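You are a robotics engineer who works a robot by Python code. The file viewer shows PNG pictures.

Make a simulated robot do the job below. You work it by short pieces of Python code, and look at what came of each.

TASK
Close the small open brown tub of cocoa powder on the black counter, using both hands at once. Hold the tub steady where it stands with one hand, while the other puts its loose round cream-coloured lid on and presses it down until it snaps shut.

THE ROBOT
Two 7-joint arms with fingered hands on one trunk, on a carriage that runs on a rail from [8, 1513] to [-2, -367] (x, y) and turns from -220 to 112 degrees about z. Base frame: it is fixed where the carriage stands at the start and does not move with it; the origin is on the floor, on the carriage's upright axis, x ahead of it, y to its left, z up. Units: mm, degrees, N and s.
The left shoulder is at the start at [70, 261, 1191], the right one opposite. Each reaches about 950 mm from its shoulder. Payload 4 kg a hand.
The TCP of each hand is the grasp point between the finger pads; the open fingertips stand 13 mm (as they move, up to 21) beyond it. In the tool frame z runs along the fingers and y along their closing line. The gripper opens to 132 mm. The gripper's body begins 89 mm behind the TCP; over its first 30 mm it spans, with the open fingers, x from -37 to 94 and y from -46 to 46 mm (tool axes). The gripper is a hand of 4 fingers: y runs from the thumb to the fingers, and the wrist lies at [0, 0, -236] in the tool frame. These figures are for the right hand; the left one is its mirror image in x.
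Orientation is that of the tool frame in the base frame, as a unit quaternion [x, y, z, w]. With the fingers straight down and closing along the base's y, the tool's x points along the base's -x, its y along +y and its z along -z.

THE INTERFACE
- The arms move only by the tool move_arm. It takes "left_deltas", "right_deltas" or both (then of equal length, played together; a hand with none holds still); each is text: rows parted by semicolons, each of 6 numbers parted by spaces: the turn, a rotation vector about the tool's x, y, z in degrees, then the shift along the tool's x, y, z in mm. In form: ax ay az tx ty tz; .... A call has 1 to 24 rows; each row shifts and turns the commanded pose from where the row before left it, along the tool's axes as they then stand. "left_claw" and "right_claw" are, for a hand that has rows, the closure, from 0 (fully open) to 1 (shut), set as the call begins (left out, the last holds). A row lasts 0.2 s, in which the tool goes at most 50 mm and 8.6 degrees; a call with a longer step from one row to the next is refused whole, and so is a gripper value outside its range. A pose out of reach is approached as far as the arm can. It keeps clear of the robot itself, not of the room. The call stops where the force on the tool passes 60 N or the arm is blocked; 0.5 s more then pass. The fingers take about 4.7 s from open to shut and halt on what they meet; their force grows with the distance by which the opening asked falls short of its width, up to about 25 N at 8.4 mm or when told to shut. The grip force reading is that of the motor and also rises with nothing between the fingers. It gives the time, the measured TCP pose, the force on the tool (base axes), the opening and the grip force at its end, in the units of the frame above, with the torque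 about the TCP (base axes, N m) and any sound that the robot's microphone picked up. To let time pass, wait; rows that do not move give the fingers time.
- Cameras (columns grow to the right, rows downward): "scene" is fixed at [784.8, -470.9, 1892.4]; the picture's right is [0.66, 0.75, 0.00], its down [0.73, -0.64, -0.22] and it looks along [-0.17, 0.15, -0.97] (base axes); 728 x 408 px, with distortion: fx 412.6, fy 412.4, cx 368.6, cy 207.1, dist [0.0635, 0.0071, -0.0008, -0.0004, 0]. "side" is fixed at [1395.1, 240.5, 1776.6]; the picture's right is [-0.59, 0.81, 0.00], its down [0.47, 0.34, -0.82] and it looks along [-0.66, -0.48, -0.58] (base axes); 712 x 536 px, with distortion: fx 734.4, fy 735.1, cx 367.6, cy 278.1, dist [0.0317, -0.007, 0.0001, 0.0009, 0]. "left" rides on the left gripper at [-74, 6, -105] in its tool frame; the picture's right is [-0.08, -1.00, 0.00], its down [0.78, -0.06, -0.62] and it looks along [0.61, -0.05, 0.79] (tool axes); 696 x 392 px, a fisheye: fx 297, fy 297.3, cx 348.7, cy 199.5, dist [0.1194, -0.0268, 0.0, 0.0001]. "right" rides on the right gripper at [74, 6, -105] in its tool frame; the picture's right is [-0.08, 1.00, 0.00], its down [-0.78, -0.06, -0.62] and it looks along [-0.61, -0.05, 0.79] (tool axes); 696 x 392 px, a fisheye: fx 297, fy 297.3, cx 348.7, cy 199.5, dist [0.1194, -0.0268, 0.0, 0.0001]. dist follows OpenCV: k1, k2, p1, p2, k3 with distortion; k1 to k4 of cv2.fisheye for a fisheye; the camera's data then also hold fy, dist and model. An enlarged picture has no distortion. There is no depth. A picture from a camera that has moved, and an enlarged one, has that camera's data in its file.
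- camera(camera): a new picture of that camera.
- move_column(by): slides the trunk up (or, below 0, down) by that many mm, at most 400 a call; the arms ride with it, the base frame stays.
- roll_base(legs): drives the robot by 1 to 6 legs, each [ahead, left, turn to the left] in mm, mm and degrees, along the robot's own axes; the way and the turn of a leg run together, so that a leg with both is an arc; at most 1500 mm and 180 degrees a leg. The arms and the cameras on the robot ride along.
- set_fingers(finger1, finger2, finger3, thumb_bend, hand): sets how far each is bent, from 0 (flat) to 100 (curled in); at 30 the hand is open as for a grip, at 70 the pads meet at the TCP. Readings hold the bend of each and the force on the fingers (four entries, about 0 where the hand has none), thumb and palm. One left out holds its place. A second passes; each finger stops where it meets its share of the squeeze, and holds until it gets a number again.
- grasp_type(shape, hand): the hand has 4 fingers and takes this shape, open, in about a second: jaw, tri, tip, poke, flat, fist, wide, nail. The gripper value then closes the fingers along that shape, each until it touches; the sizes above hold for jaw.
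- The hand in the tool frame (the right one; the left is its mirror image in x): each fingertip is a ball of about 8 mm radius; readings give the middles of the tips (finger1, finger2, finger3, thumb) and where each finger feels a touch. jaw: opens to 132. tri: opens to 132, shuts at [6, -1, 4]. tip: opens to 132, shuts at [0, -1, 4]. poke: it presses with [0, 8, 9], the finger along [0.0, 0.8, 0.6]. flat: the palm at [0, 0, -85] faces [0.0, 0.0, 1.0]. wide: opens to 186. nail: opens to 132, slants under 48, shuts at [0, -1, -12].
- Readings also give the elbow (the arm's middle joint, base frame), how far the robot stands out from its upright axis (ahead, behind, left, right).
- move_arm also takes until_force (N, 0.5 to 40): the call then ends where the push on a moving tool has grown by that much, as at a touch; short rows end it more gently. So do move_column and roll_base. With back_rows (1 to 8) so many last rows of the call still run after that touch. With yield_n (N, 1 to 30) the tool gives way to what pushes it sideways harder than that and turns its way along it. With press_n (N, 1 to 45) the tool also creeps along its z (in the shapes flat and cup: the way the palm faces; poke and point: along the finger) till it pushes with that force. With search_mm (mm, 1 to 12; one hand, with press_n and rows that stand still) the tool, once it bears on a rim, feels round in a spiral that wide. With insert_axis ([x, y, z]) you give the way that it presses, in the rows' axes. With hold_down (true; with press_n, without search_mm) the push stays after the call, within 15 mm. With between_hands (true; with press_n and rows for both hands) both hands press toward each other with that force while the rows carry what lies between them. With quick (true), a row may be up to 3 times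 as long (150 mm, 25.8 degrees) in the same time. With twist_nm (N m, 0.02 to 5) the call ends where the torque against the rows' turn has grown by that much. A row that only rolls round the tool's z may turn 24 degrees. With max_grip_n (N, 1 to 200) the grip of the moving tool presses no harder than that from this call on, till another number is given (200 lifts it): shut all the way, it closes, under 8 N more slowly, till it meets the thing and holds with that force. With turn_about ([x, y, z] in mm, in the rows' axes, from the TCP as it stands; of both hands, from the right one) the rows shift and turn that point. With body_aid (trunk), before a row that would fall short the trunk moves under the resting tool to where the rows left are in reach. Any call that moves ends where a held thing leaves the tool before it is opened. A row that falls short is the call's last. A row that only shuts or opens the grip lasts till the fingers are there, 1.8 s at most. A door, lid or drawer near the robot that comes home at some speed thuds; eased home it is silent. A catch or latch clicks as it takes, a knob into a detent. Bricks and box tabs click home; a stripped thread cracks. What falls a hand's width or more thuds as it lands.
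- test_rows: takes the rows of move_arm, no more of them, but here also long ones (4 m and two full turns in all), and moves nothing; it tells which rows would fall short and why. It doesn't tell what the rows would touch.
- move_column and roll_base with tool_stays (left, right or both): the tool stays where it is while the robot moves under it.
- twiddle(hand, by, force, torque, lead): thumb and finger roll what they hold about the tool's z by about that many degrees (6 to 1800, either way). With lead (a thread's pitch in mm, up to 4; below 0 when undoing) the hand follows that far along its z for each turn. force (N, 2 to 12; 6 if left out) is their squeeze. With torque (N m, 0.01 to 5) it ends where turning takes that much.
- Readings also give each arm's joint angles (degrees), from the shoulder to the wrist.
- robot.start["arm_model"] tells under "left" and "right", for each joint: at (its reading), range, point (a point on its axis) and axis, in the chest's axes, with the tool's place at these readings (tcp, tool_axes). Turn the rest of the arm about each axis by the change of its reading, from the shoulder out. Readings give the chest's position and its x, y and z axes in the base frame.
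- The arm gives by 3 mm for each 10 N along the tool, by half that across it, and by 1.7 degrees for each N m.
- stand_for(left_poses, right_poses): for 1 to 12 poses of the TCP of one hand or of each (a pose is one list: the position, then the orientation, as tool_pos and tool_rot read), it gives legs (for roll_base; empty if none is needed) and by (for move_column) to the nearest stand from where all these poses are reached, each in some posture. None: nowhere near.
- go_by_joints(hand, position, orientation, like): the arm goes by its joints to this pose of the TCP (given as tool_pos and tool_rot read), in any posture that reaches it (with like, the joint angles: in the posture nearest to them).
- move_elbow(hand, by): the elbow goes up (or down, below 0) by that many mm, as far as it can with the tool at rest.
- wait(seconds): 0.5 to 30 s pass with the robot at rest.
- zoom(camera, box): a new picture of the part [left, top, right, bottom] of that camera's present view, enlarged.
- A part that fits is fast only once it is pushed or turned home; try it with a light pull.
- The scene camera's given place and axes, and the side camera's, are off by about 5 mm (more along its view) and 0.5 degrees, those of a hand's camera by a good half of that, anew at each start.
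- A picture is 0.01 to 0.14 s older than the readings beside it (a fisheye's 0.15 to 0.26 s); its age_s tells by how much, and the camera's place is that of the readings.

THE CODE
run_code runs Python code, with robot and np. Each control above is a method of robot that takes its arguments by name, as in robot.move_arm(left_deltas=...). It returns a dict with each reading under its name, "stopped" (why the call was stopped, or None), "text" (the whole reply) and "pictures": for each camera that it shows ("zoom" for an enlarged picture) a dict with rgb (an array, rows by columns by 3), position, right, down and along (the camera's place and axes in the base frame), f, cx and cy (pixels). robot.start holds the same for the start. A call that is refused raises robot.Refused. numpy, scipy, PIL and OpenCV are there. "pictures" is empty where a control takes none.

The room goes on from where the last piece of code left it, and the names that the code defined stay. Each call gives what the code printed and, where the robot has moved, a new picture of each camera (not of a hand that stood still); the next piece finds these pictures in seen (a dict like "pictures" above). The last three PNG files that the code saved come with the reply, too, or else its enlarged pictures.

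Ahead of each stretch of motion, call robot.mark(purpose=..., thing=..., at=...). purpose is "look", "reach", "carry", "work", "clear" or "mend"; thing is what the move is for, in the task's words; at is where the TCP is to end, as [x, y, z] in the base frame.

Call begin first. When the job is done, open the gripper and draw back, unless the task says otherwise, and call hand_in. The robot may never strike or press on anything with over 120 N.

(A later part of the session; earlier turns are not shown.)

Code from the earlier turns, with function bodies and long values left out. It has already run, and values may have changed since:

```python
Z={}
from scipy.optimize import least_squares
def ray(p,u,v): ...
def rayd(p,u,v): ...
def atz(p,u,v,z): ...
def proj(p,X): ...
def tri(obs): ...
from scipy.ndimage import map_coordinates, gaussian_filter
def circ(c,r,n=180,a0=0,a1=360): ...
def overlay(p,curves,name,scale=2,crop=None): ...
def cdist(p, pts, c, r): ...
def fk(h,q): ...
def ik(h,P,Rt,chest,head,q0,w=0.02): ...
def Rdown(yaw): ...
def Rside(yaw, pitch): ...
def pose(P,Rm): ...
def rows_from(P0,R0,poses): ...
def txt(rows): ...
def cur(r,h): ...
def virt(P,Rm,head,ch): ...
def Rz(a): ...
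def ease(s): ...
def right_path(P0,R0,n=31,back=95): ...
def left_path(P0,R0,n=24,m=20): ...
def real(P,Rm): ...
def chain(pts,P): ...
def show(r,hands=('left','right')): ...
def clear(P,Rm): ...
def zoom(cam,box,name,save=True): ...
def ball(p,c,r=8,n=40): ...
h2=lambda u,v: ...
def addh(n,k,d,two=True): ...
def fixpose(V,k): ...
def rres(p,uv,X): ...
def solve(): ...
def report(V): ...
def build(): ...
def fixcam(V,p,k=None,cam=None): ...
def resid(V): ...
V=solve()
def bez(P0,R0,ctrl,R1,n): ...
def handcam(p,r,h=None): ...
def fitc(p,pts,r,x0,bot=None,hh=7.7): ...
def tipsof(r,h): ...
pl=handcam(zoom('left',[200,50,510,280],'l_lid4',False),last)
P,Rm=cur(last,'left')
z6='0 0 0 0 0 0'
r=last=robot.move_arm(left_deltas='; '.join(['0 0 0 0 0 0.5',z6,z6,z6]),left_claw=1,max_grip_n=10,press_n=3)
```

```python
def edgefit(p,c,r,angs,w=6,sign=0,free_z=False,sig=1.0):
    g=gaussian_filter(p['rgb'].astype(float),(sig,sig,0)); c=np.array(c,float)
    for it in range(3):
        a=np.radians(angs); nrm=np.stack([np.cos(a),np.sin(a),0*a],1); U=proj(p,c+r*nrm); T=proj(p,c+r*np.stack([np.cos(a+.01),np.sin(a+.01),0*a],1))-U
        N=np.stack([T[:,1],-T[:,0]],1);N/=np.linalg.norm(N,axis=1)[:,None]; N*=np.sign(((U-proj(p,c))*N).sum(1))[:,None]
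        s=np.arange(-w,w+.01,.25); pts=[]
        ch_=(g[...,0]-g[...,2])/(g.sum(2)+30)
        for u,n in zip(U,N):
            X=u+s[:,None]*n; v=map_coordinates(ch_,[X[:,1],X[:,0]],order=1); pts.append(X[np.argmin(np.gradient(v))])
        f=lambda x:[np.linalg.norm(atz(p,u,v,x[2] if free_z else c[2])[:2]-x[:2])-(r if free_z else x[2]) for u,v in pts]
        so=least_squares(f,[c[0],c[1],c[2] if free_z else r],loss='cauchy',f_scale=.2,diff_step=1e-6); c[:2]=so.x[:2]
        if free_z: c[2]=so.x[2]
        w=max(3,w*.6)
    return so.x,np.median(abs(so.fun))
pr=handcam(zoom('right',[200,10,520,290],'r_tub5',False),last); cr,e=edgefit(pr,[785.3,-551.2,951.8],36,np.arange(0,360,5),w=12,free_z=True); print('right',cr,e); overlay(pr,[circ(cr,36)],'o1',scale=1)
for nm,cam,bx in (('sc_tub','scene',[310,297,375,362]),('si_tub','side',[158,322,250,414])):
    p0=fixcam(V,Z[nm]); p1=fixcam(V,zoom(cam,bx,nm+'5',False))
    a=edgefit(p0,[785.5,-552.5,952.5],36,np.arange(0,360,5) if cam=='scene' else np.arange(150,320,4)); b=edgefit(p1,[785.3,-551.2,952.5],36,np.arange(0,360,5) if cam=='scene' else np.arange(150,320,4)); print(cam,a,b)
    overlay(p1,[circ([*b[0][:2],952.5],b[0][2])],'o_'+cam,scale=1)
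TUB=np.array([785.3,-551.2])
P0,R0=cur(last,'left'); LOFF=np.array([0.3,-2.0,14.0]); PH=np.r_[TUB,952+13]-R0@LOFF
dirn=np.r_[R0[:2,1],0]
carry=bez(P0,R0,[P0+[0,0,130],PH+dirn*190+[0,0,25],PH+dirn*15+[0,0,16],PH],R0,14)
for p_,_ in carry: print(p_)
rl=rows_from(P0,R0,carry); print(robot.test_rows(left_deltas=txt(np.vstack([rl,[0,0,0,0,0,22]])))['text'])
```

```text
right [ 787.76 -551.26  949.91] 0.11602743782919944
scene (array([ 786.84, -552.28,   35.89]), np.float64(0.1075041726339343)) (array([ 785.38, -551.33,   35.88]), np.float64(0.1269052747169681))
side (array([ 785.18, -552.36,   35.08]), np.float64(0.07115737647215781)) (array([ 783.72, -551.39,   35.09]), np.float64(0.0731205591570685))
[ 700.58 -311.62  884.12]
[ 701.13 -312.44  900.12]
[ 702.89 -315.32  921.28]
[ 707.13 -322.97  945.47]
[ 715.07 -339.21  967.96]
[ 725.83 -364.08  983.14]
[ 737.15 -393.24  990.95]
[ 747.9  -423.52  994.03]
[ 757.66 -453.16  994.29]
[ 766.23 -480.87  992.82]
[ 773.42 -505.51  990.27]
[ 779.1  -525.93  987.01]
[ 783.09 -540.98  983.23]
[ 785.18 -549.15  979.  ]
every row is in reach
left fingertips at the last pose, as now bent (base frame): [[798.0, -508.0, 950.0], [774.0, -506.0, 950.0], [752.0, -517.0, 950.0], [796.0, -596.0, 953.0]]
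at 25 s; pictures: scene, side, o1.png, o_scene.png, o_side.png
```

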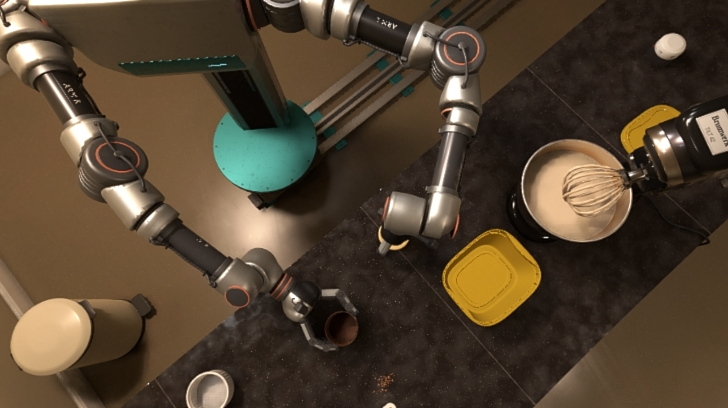

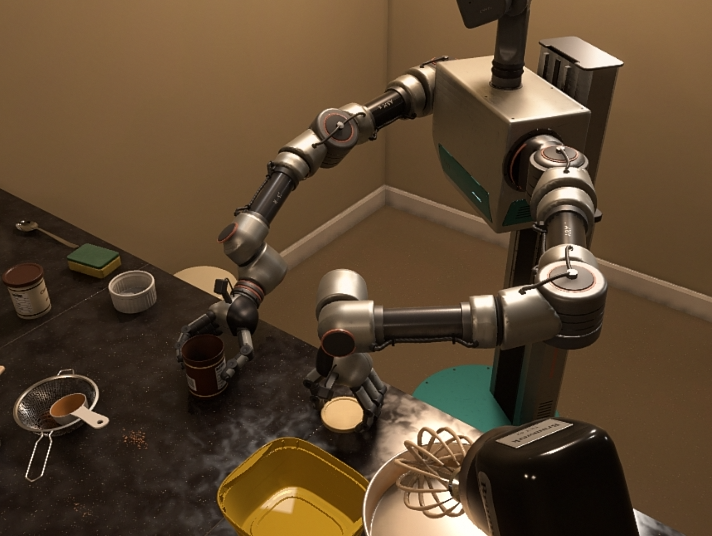

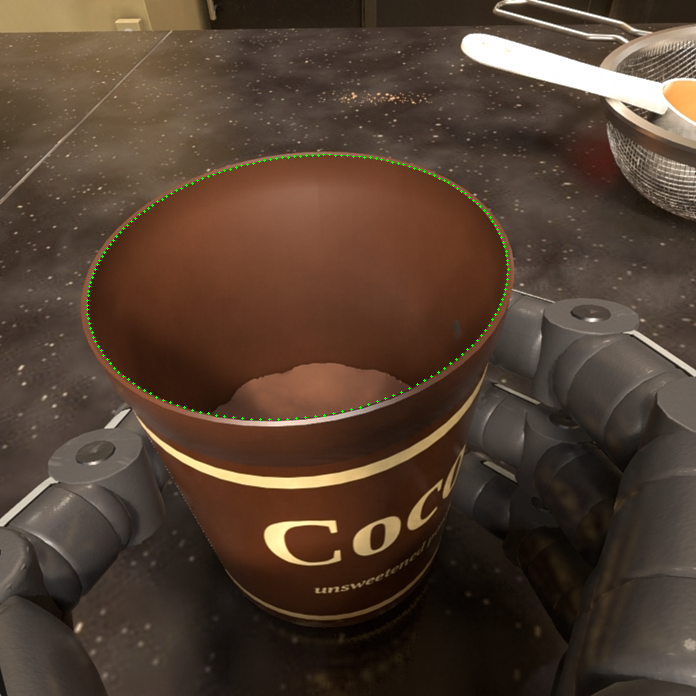

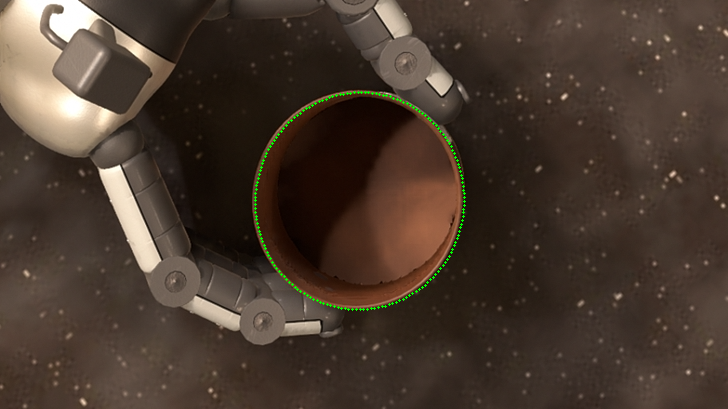

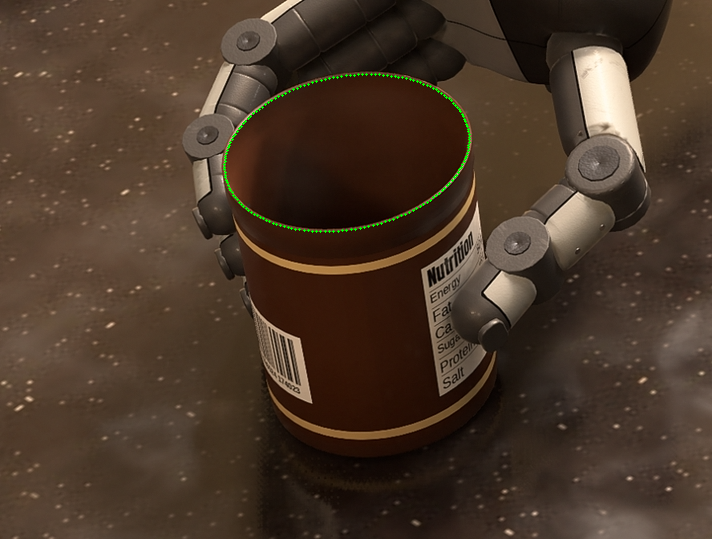

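```python
TUB=np.array([784.5,-551.5]); grasp_read=last
PH=np.r_[TUB,952+10]-R0@LOFF
carry=bez(P0,R0,[P0+[0,0,130],PH+dirn*190+[0,0,28],PH+dirn*15+[0,0,18],PH],R0,16)
rl=rows_from(P0-[0,0,0.9],R0,carry)
robot.mark(purpose='carry',thing='lid',at=[float(v) for v in PH])
r=last=robot.move_arm(left_deltas=txt(rl)); show(r); print(PH)
zoom('side',[158,312,250,404],'si_6'); zoom('left',[200,50,510,280],'l_6'); zoom('right',[200,0,520,200],'r_6')
```

```text
t 28.1 stopped None base [-3.2, -368.0, -35.4] chest [-1.7, -365.1, 1140.6]
left [ 783.4 -547.8  978.1] z-axis [-0.0079, -0.001, -1.0] F [0.3, 0.3, 0.1] T [0.03, 0.0, 0.03] w 69.1 g 10.2 ff [3.5, 2.7, 3.7, 0.1, 9.3, 0.1] 
   q [95.4, 22.3, -87.3, 28.4, -91.5, 96.8, -34.5] el [558.9, -305.3, 1172.6] tips [[-22.9, 37.5, 5.6], [0.1, 44.4, 5.7], [22.7, 39.0, 4.7], [0.9, -48.3, 3.3]]
right [ 785.  -554.8  904.7] z-axis [0.9255, 0.2357, -0.2965] F [0.3, -0.8, -0.1] T [-0.02, -0.01, 0.03] w 62.5 g 12.1 ff [3.6, 4.3, 3.8, 0.1, 11.8, 0.0] 
   q [89.7, -22.9, -131.9, 29.7, -109.3, -4.1, -33.6] el [273.0, -674.7, 1119.2] tips [[22.8, 37.5, 4.8], [0.1, 38.0, 5.5], [-23.6, 38.0, 5.6], [0.0, -42.8, 3.8]]
{'left_touch': [[-20.1, 30.4, 5.7], [0.0, 36.3, 4.8], [21.5, 33.0, 5.2], [-1.2, -42.2, 6.1]], 'right_touch': [[22.3, 32.0, 2.8], [-0.3, 32.1, 4.8], [-23.0, 32.0, 5.3], [0.0, -36.4, 3.0]], "left joints allow a turn about the tool's z of": [130.0, -200.0]}
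[ 784.38 -549.45  976.  ]
at 28 s; pictures: scene, left, side, si_6.png, l_6.png, r_6.png
```

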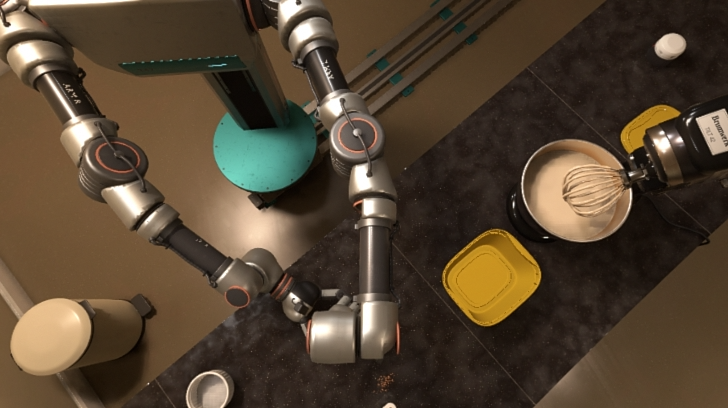

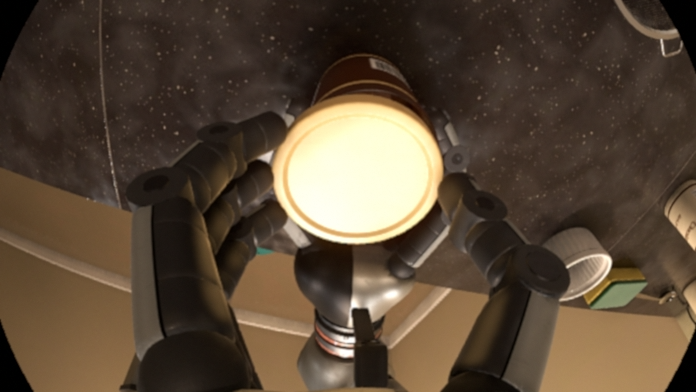

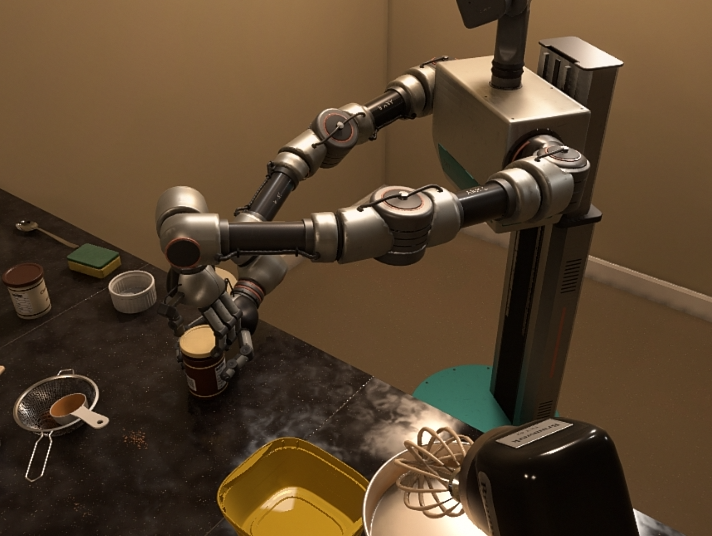

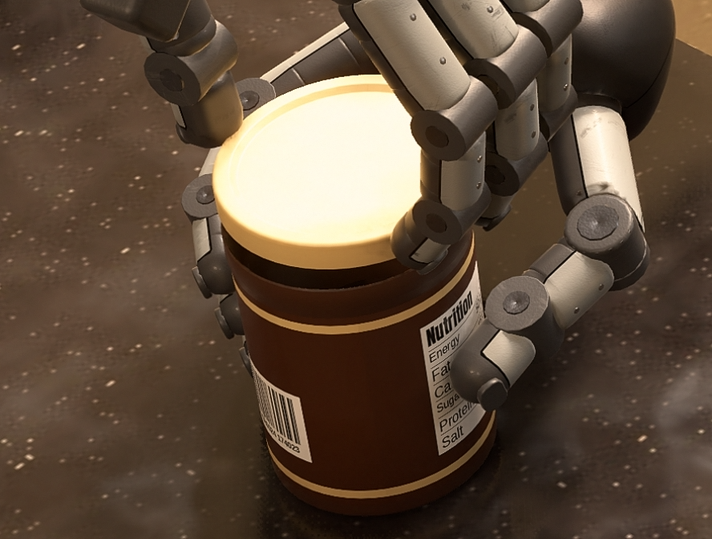

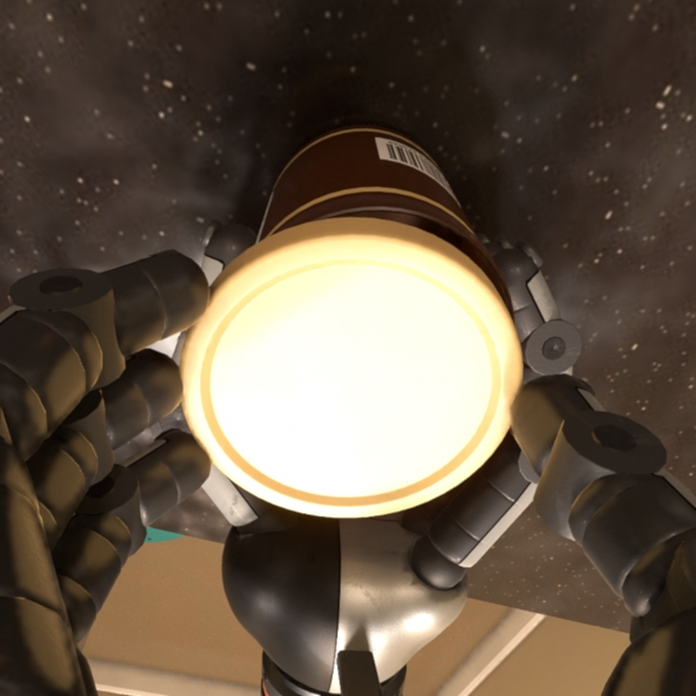

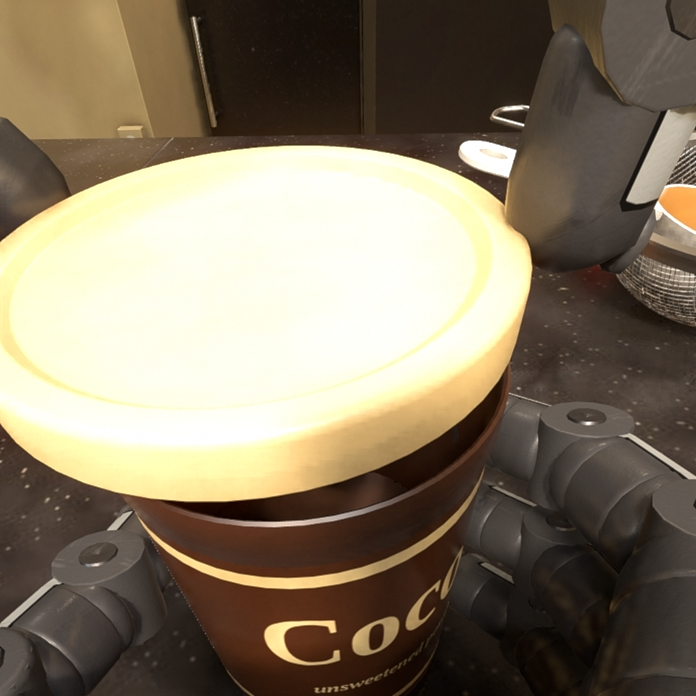

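```python
pr=handcam(zoom('right',[150,0,530,200],'r_7',False),last); pr5=handcam(Z['r_tub5'],last)
ps=fixcam(V,Z['si_6']); ps5=fixcam(V,Z['si_tub5'])
tr,e=fitc(pr5,[(81,311),(514,266),(325,151),(278,426)],36.0,[785,-551,952.]); print('rim by right',tr,e)
so=least_squares(lambda x:[np.linalg.norm(atz(ps5,u,v,tr[2])[:2]-x[:2])-x[2] for u,v in [(221.5,168),(472,138),(365,71.5),(325,233)]],[784,-551,36.],diff_step=1e-6); ts=np.r_[so.x[:2],tr[2]]; print('rim by side',so.x,so.fun)
def edges(p,c,r,angs,w):
    g=gaussian_filter(p['rgb'].astype(float).sum(2),.8);a=np.radians(angs)
    U=proj(p,c+r*np.stack([np.cos(a),np.sin(a),0*a],1)); T=proj(p,c+r*np.stack([np.cos(a+.01),np.sin(a+.01),0*a],1))-U
    N=np.stack([T[:,1],-T[:,0]],1);N/=np.linalg.norm(N,axis=1)[:,None]; N*=np.sign(((U-proj(p,c))*N).sum(1))[:,None]; s=np.arange(-w,w+.01,.25); o=[]
    for u,n in zip(U,N):
        X=u+s[:,None]*n; v=map_coordinates(g,[X[:,1],X[:,0]],order=1); o.append(X[np.argmin(np.gradient(v))])
    return o
x=np.array([-1.5,3,11.5,39.1,7.8,0,0])
spec=[(pr,tr,0,np.arange(146,245,4)),(pr,tr,1,np.arange(-50,50,4)),(ps,ts,0,np.arange(-20,60,3)),(ps,ts,1,np.arange(215,265,3))]
def lres(x,E):
    o=[]
    for (p,t,top_,_),pts in zip(spec,E):
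        n=np.array([np.radians(x[5]),np.radians(x[6]),1]);n/=np.linalg.norm(n);c=t+x[:3]+n*x[4]*top_
        for u,v in pts:
            d=ray(p,u,v);X=p['position']+d*((c-p['position'])@n)/(d@n);o.append(np.linalg.norm(X-c)-x[3])
    return np.r_[o,(x[3]-39.1)*3,(x[4]-7.8)*1,x[5:]*.3]
for w in (22,8,5):
    E=[edges(p,t+x[:3]+[0,0,x[4]*tp],x[3],an,w if p is pr else min(w,9)) for p,t,tp,an in spec]
    so=least_squares(lres,x,args=(E,),loss='cauchy',f_scale=.3);x=so.x;print(x,np.median(abs(so.fun)))
for p,t,n in ((pr,tr,'o1'),(ps,ts,'o2')): overlay(p,[circ(t,36),circ(t+x[:3],x[3]),circ(t+x[:3]+[0,0,x[4]],x[3])],n,scale=2)
```

```text
rim by right [ 785.59 -552.14  951.52] [-0.13 -0.14  0.1   0.16]
rim by side [ 782.84 -552.47   36.07] [-0.09 -0.09  0.09  0.09]
[-2.51  3.87 12.59 40.67  6.29  0.67 -1.32] 0.1606443920058389
[-2.5   3.74 12.46 40.58  6.44  0.66 -1.4 ] 0.18525310379460436
[-2.47  3.74 12.61 40.67  6.27  0.64 -1.29] 0.17680757747620035
at 28 s; pictures: o1.png, o2.png
```

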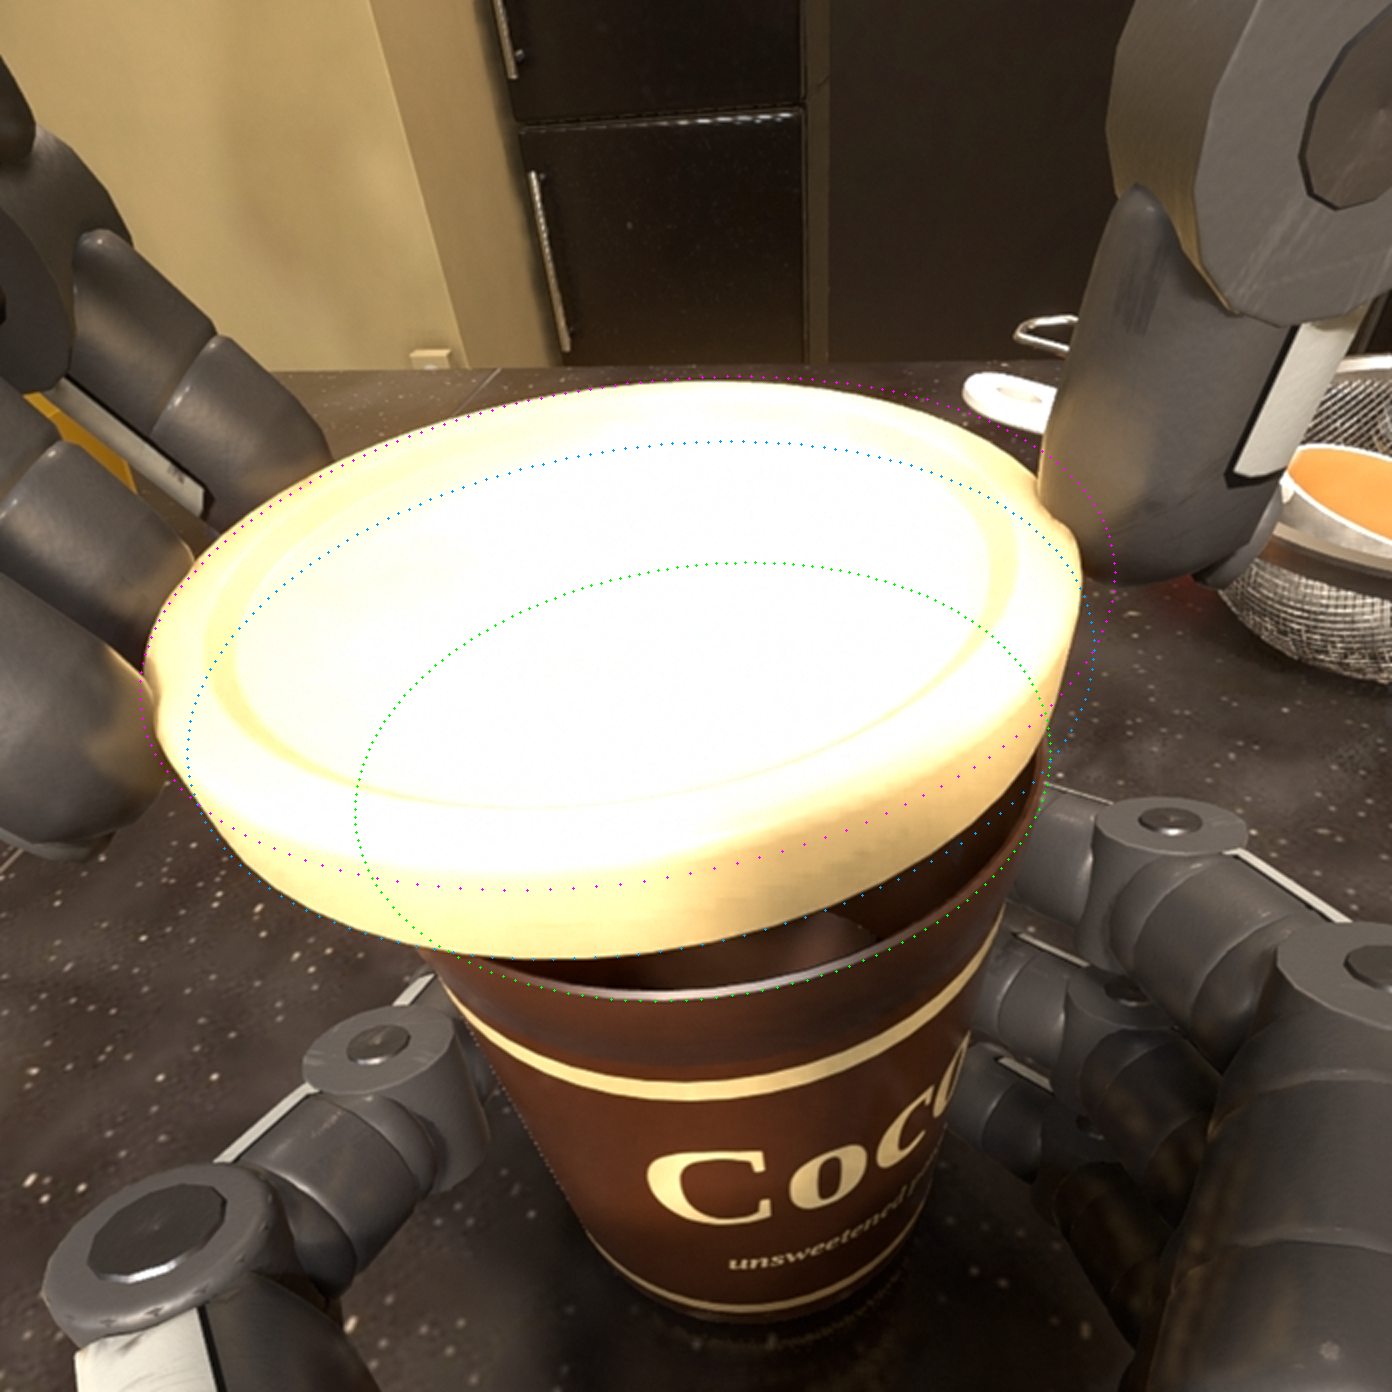

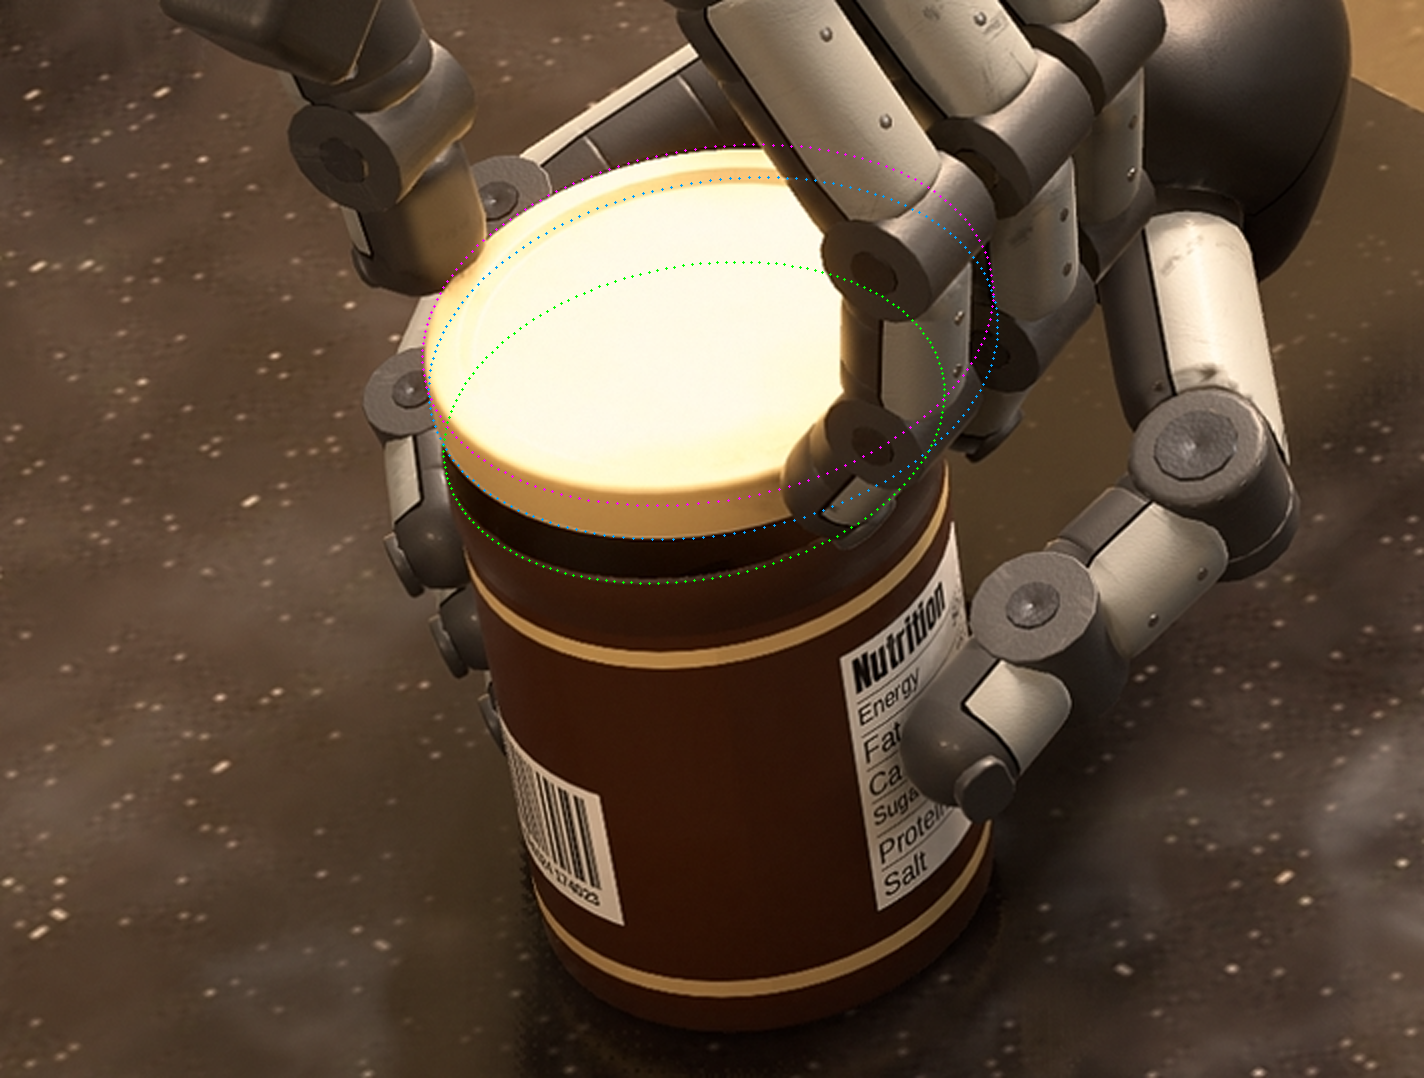

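```python
E[1]=list(E[1])+[h2(1082,575),h2(144,665),h2(165,598),h2(1020,468)]
E[0]=list(E[0])+[h2(1000,805),h2(1030,765),h2(215,830)]
E[3]=list(E[3])+[h2(426,352)]
for tilt_w in (5,.3):
    def f(x): 
        o=lres(x,E)[:-4]; return np.r_[o,(x[3]-39.1)*30,(x[4]-7.8)*3,x[5:]*tilt_w]
    so=least_squares(f,np.array([-2,4,12,39.1,7.8,0,0]),loss='soft_l1',f_scale=.3); print(so.x,np.median(abs(so.fun)),abs(so.fun).max())
x=so.x
a,e=fitc(pr,E[1],39.1,tr+[0,0,20],bot=E[0],hh=7.7); print('right alone',a-tr-[0,0,7.7],np.std(e))
for dz in (11,12,13):
    s=least_squares(lambda c:[np.linalg.norm(atz(ps,u,v,ts[2]+dz)[:2]-c)-39.1 for u,v in E[2]]+[np.linalg.norm(atz(ps,u,v,ts[2]+dz+7.7)[:2]-c)-39.1 for u,v in E[3]],ts[:2],diff_step=1e-6,loss='soft_l1',f_scale=.3); print('side alone',dz,s.x-ts[:2],np.median(abs(s.fun)))
for p,t,n in ((pr,tr,'o1'),(ps,ts,'o2')): overlay(p,[circ(t,36),circ(t+x[:3],x[3]),circ(t+x[:3]+[0,0,x[4]],x[3])],n,scale=2)
pl=handcam(zoom('left',[280,40,450,170],'l_7',False),last); P,Rm=cur(last,'left'); cL=P+Rm@LOFF
overlay(pl,[circ(cL,39.1),circ(cL-x[:3],36),circ(cL-x[:3]-[0,0,91],35)],'o3',scale=2)
```

```text
[-2.88  3.95 11.15 39.11  8.43  0.69 -0.76] 0.351742700410302 3.80696474510471
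[-2.76  3.75 11.13 39.11  8.51  0.92 -1.07] 0.35967941718280017 2.124657496796222
right alone [-3.51  4.64 11.71] 0.45457076669736524
side alone 11 [-1.76  1.99] 0.088097055035675
side alone 12 [-1.06  3.02] 0.09179843005502164
side alone 13 [-0.35  4.05] 0.09732174456696896
at 28 s; pictures: o1.png, o2.png, o3.png
```

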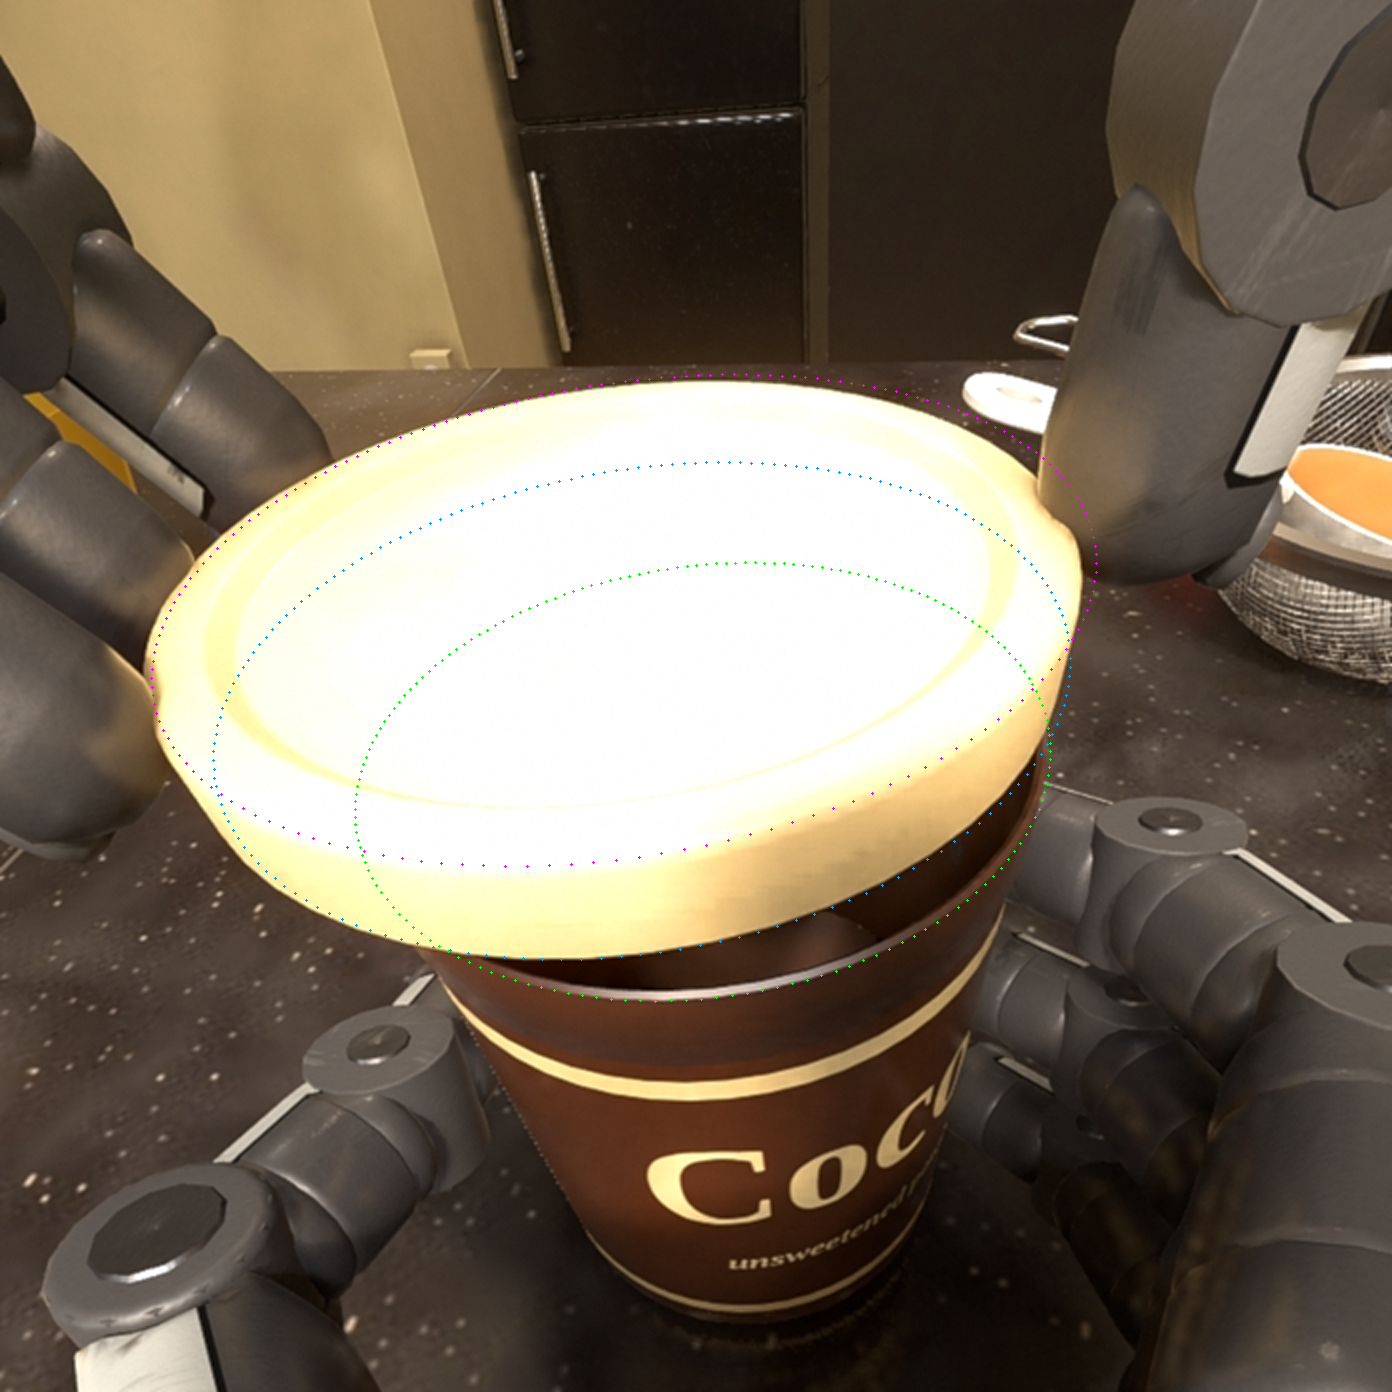

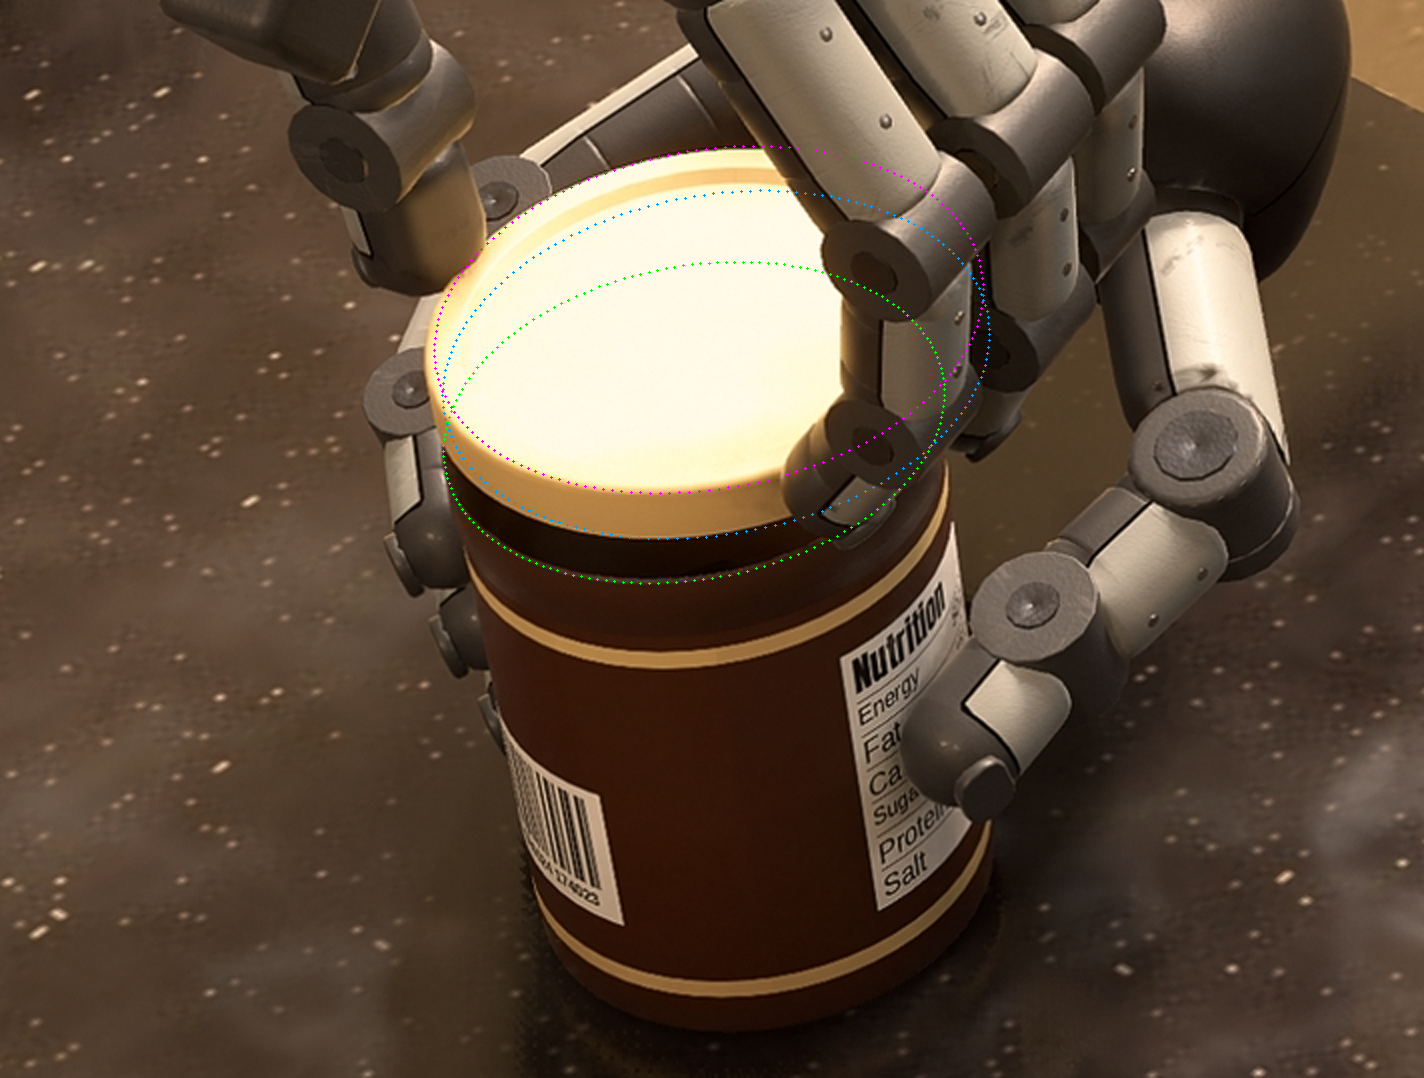

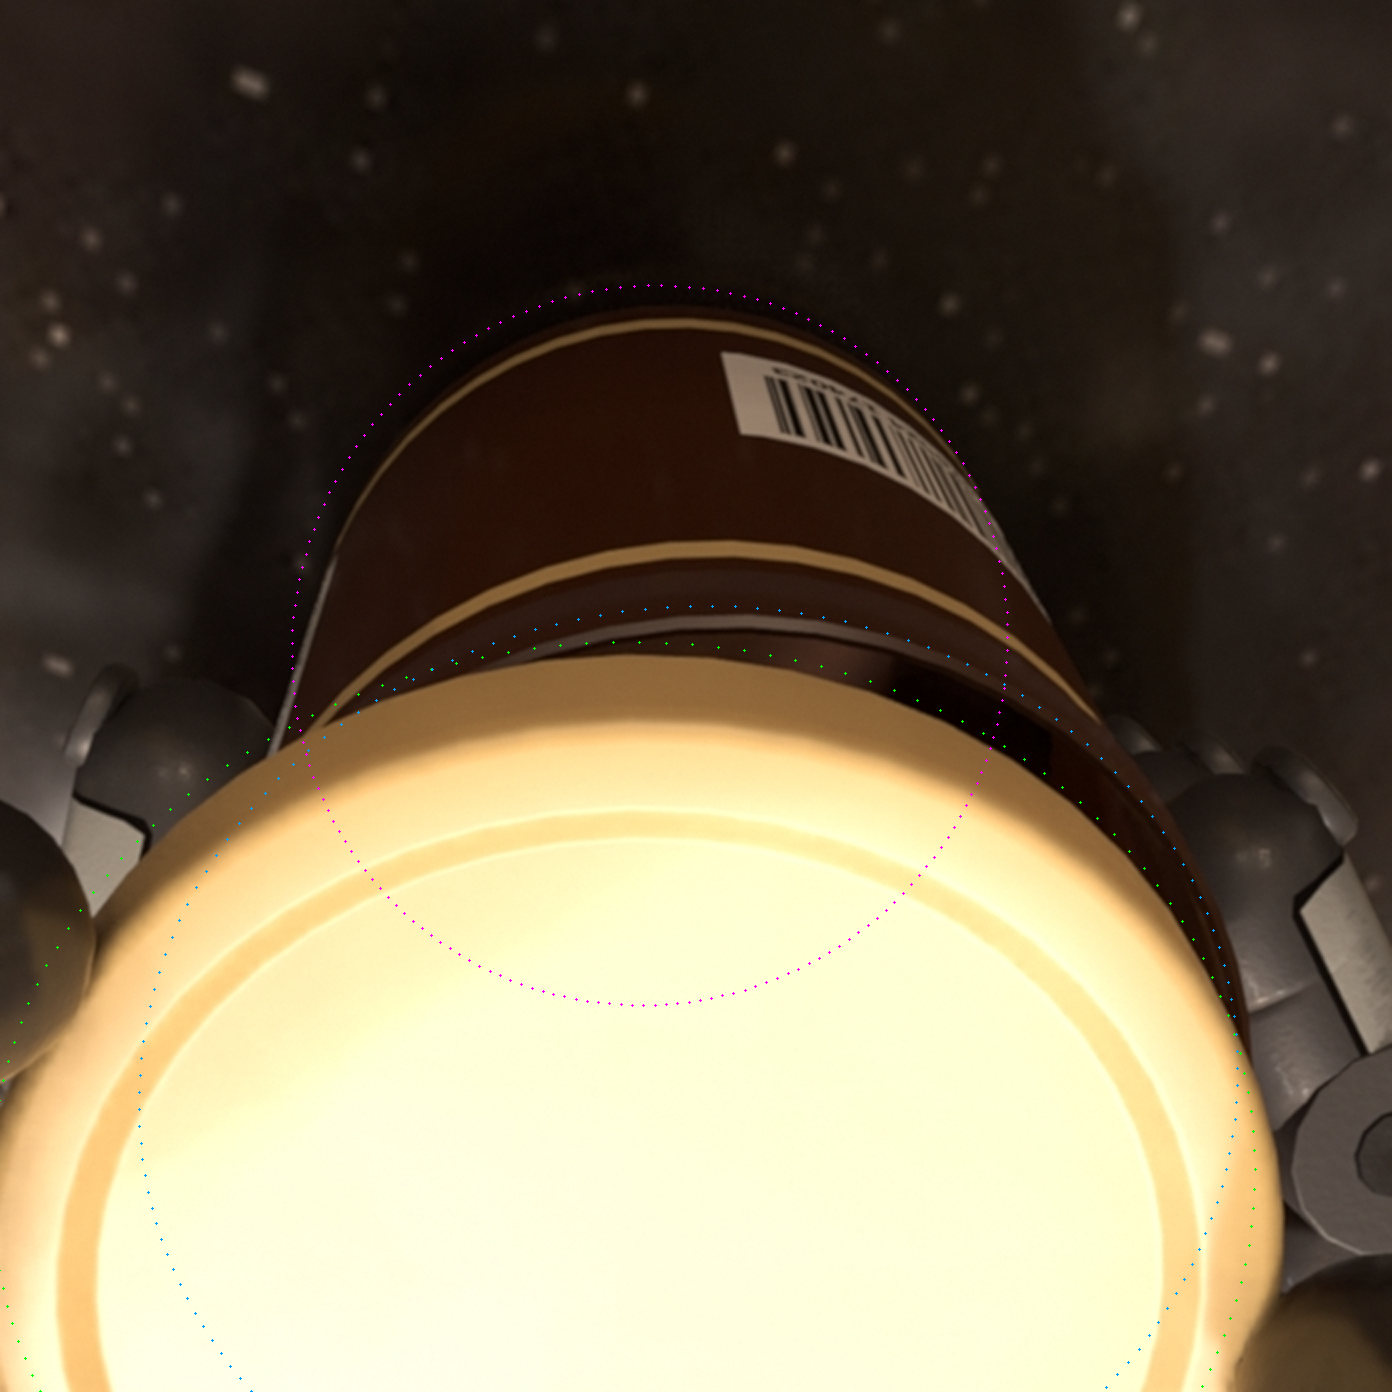

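```python
P0,R0=cur(last,'left'); hover=last; d=np.array([2.1,-3.4,0])
fr=[.35,.8,1]+[1]*12; dz=np.cumsum([1.5,2.5,2.5,2]+[1.2]*11)
rl=rows_from(P0,R0,[(P0+d*f-[0,0,z],R0) for f,z in zip(fr,dz)])
robot.mark(purpose='carry',thing='lid',at=[float(v) for v in P0+d-[0,0,15]])
r=last=robot.move_arm(left_deltas=txt(rl),until_force=3); show(r)
zoom('side',[158,312,250,404],'si_8'); zoom('left',[280,40,450,170],'l_8'); zoom('right',[200,10,520,290],'r_8')
```

```text
t 30.1 stopped stopped in row 7 (left hand): the force on the tool changed by as much as was asked; the commanded pose now lies on the row's line, as far along as the tool got base [-3.2, -368.0, -35.4] chest [-1.8, -364.9, 1140.6]
left [ 786.2 -552.2  965.9] z-axis [-0.006, -0.0007, -1.0] F [-0.7, 0.1, 1.5] T [0.02, 0.02, -0.03] w 69.1 g 10.3 ff [3.7, 2.9, 3.8, 0.0, 9.6, 0.0] 
   q [94.6, 21.0, -87.4, 26.0, -91.7, 95.9, -35.5] el [556.9, -316.0, 1169.3] tips [[-22.9, 37.5, 5.6], [0.1, 44.4, 5.7], [22.7, 38.5, 4.5], [0.9, -48.3, 3.3]]
right [ 784.9 -554.6  904.7] z-axis [0.926, 0.2356, -0.295] F [0.0, 0.4, 0.0] T [-0.05, -0.01, 0.02] w 62.5 g 11.9 ff [3.6, 4.3, 4.0, 0.0, 11.8, 0.0] 
   q [89.7, -22.9, -132.0, 29.6, -109.3, -4.1, -33.6] el [273.0, -674.7, 1119.2] tips [[22.8, 37.5, 4.8], [0.1, 38.0, 5.5], [-23.6, 38.0, 5.6], [0.0, -42.8, 3.8]]
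{'left_touch': [[-19.7, 30.7, 5.5], [-0.3, 36.8, 5.2], [21.0, 32.6, 5.1], [0.4, -42.6, 5.0]], 'right_touch': [[21.6, 31.7, 3.0], [-0.2, 32.2, 4.5], [-23.6, 32.8, 5.6], [-0.5, -35.5, 3.1]], "left joints allow a turn about the tool's z of": [130.0, -200.0], 'stopped in row 7 (left hand)': "the force on the tool changed by as much as was asked; the commanded pose now lies on the row's line, as far along as the tool got"}
at 30 s; pictures: scene, left, side, si_8.png, l_8.png, r_8.png
```

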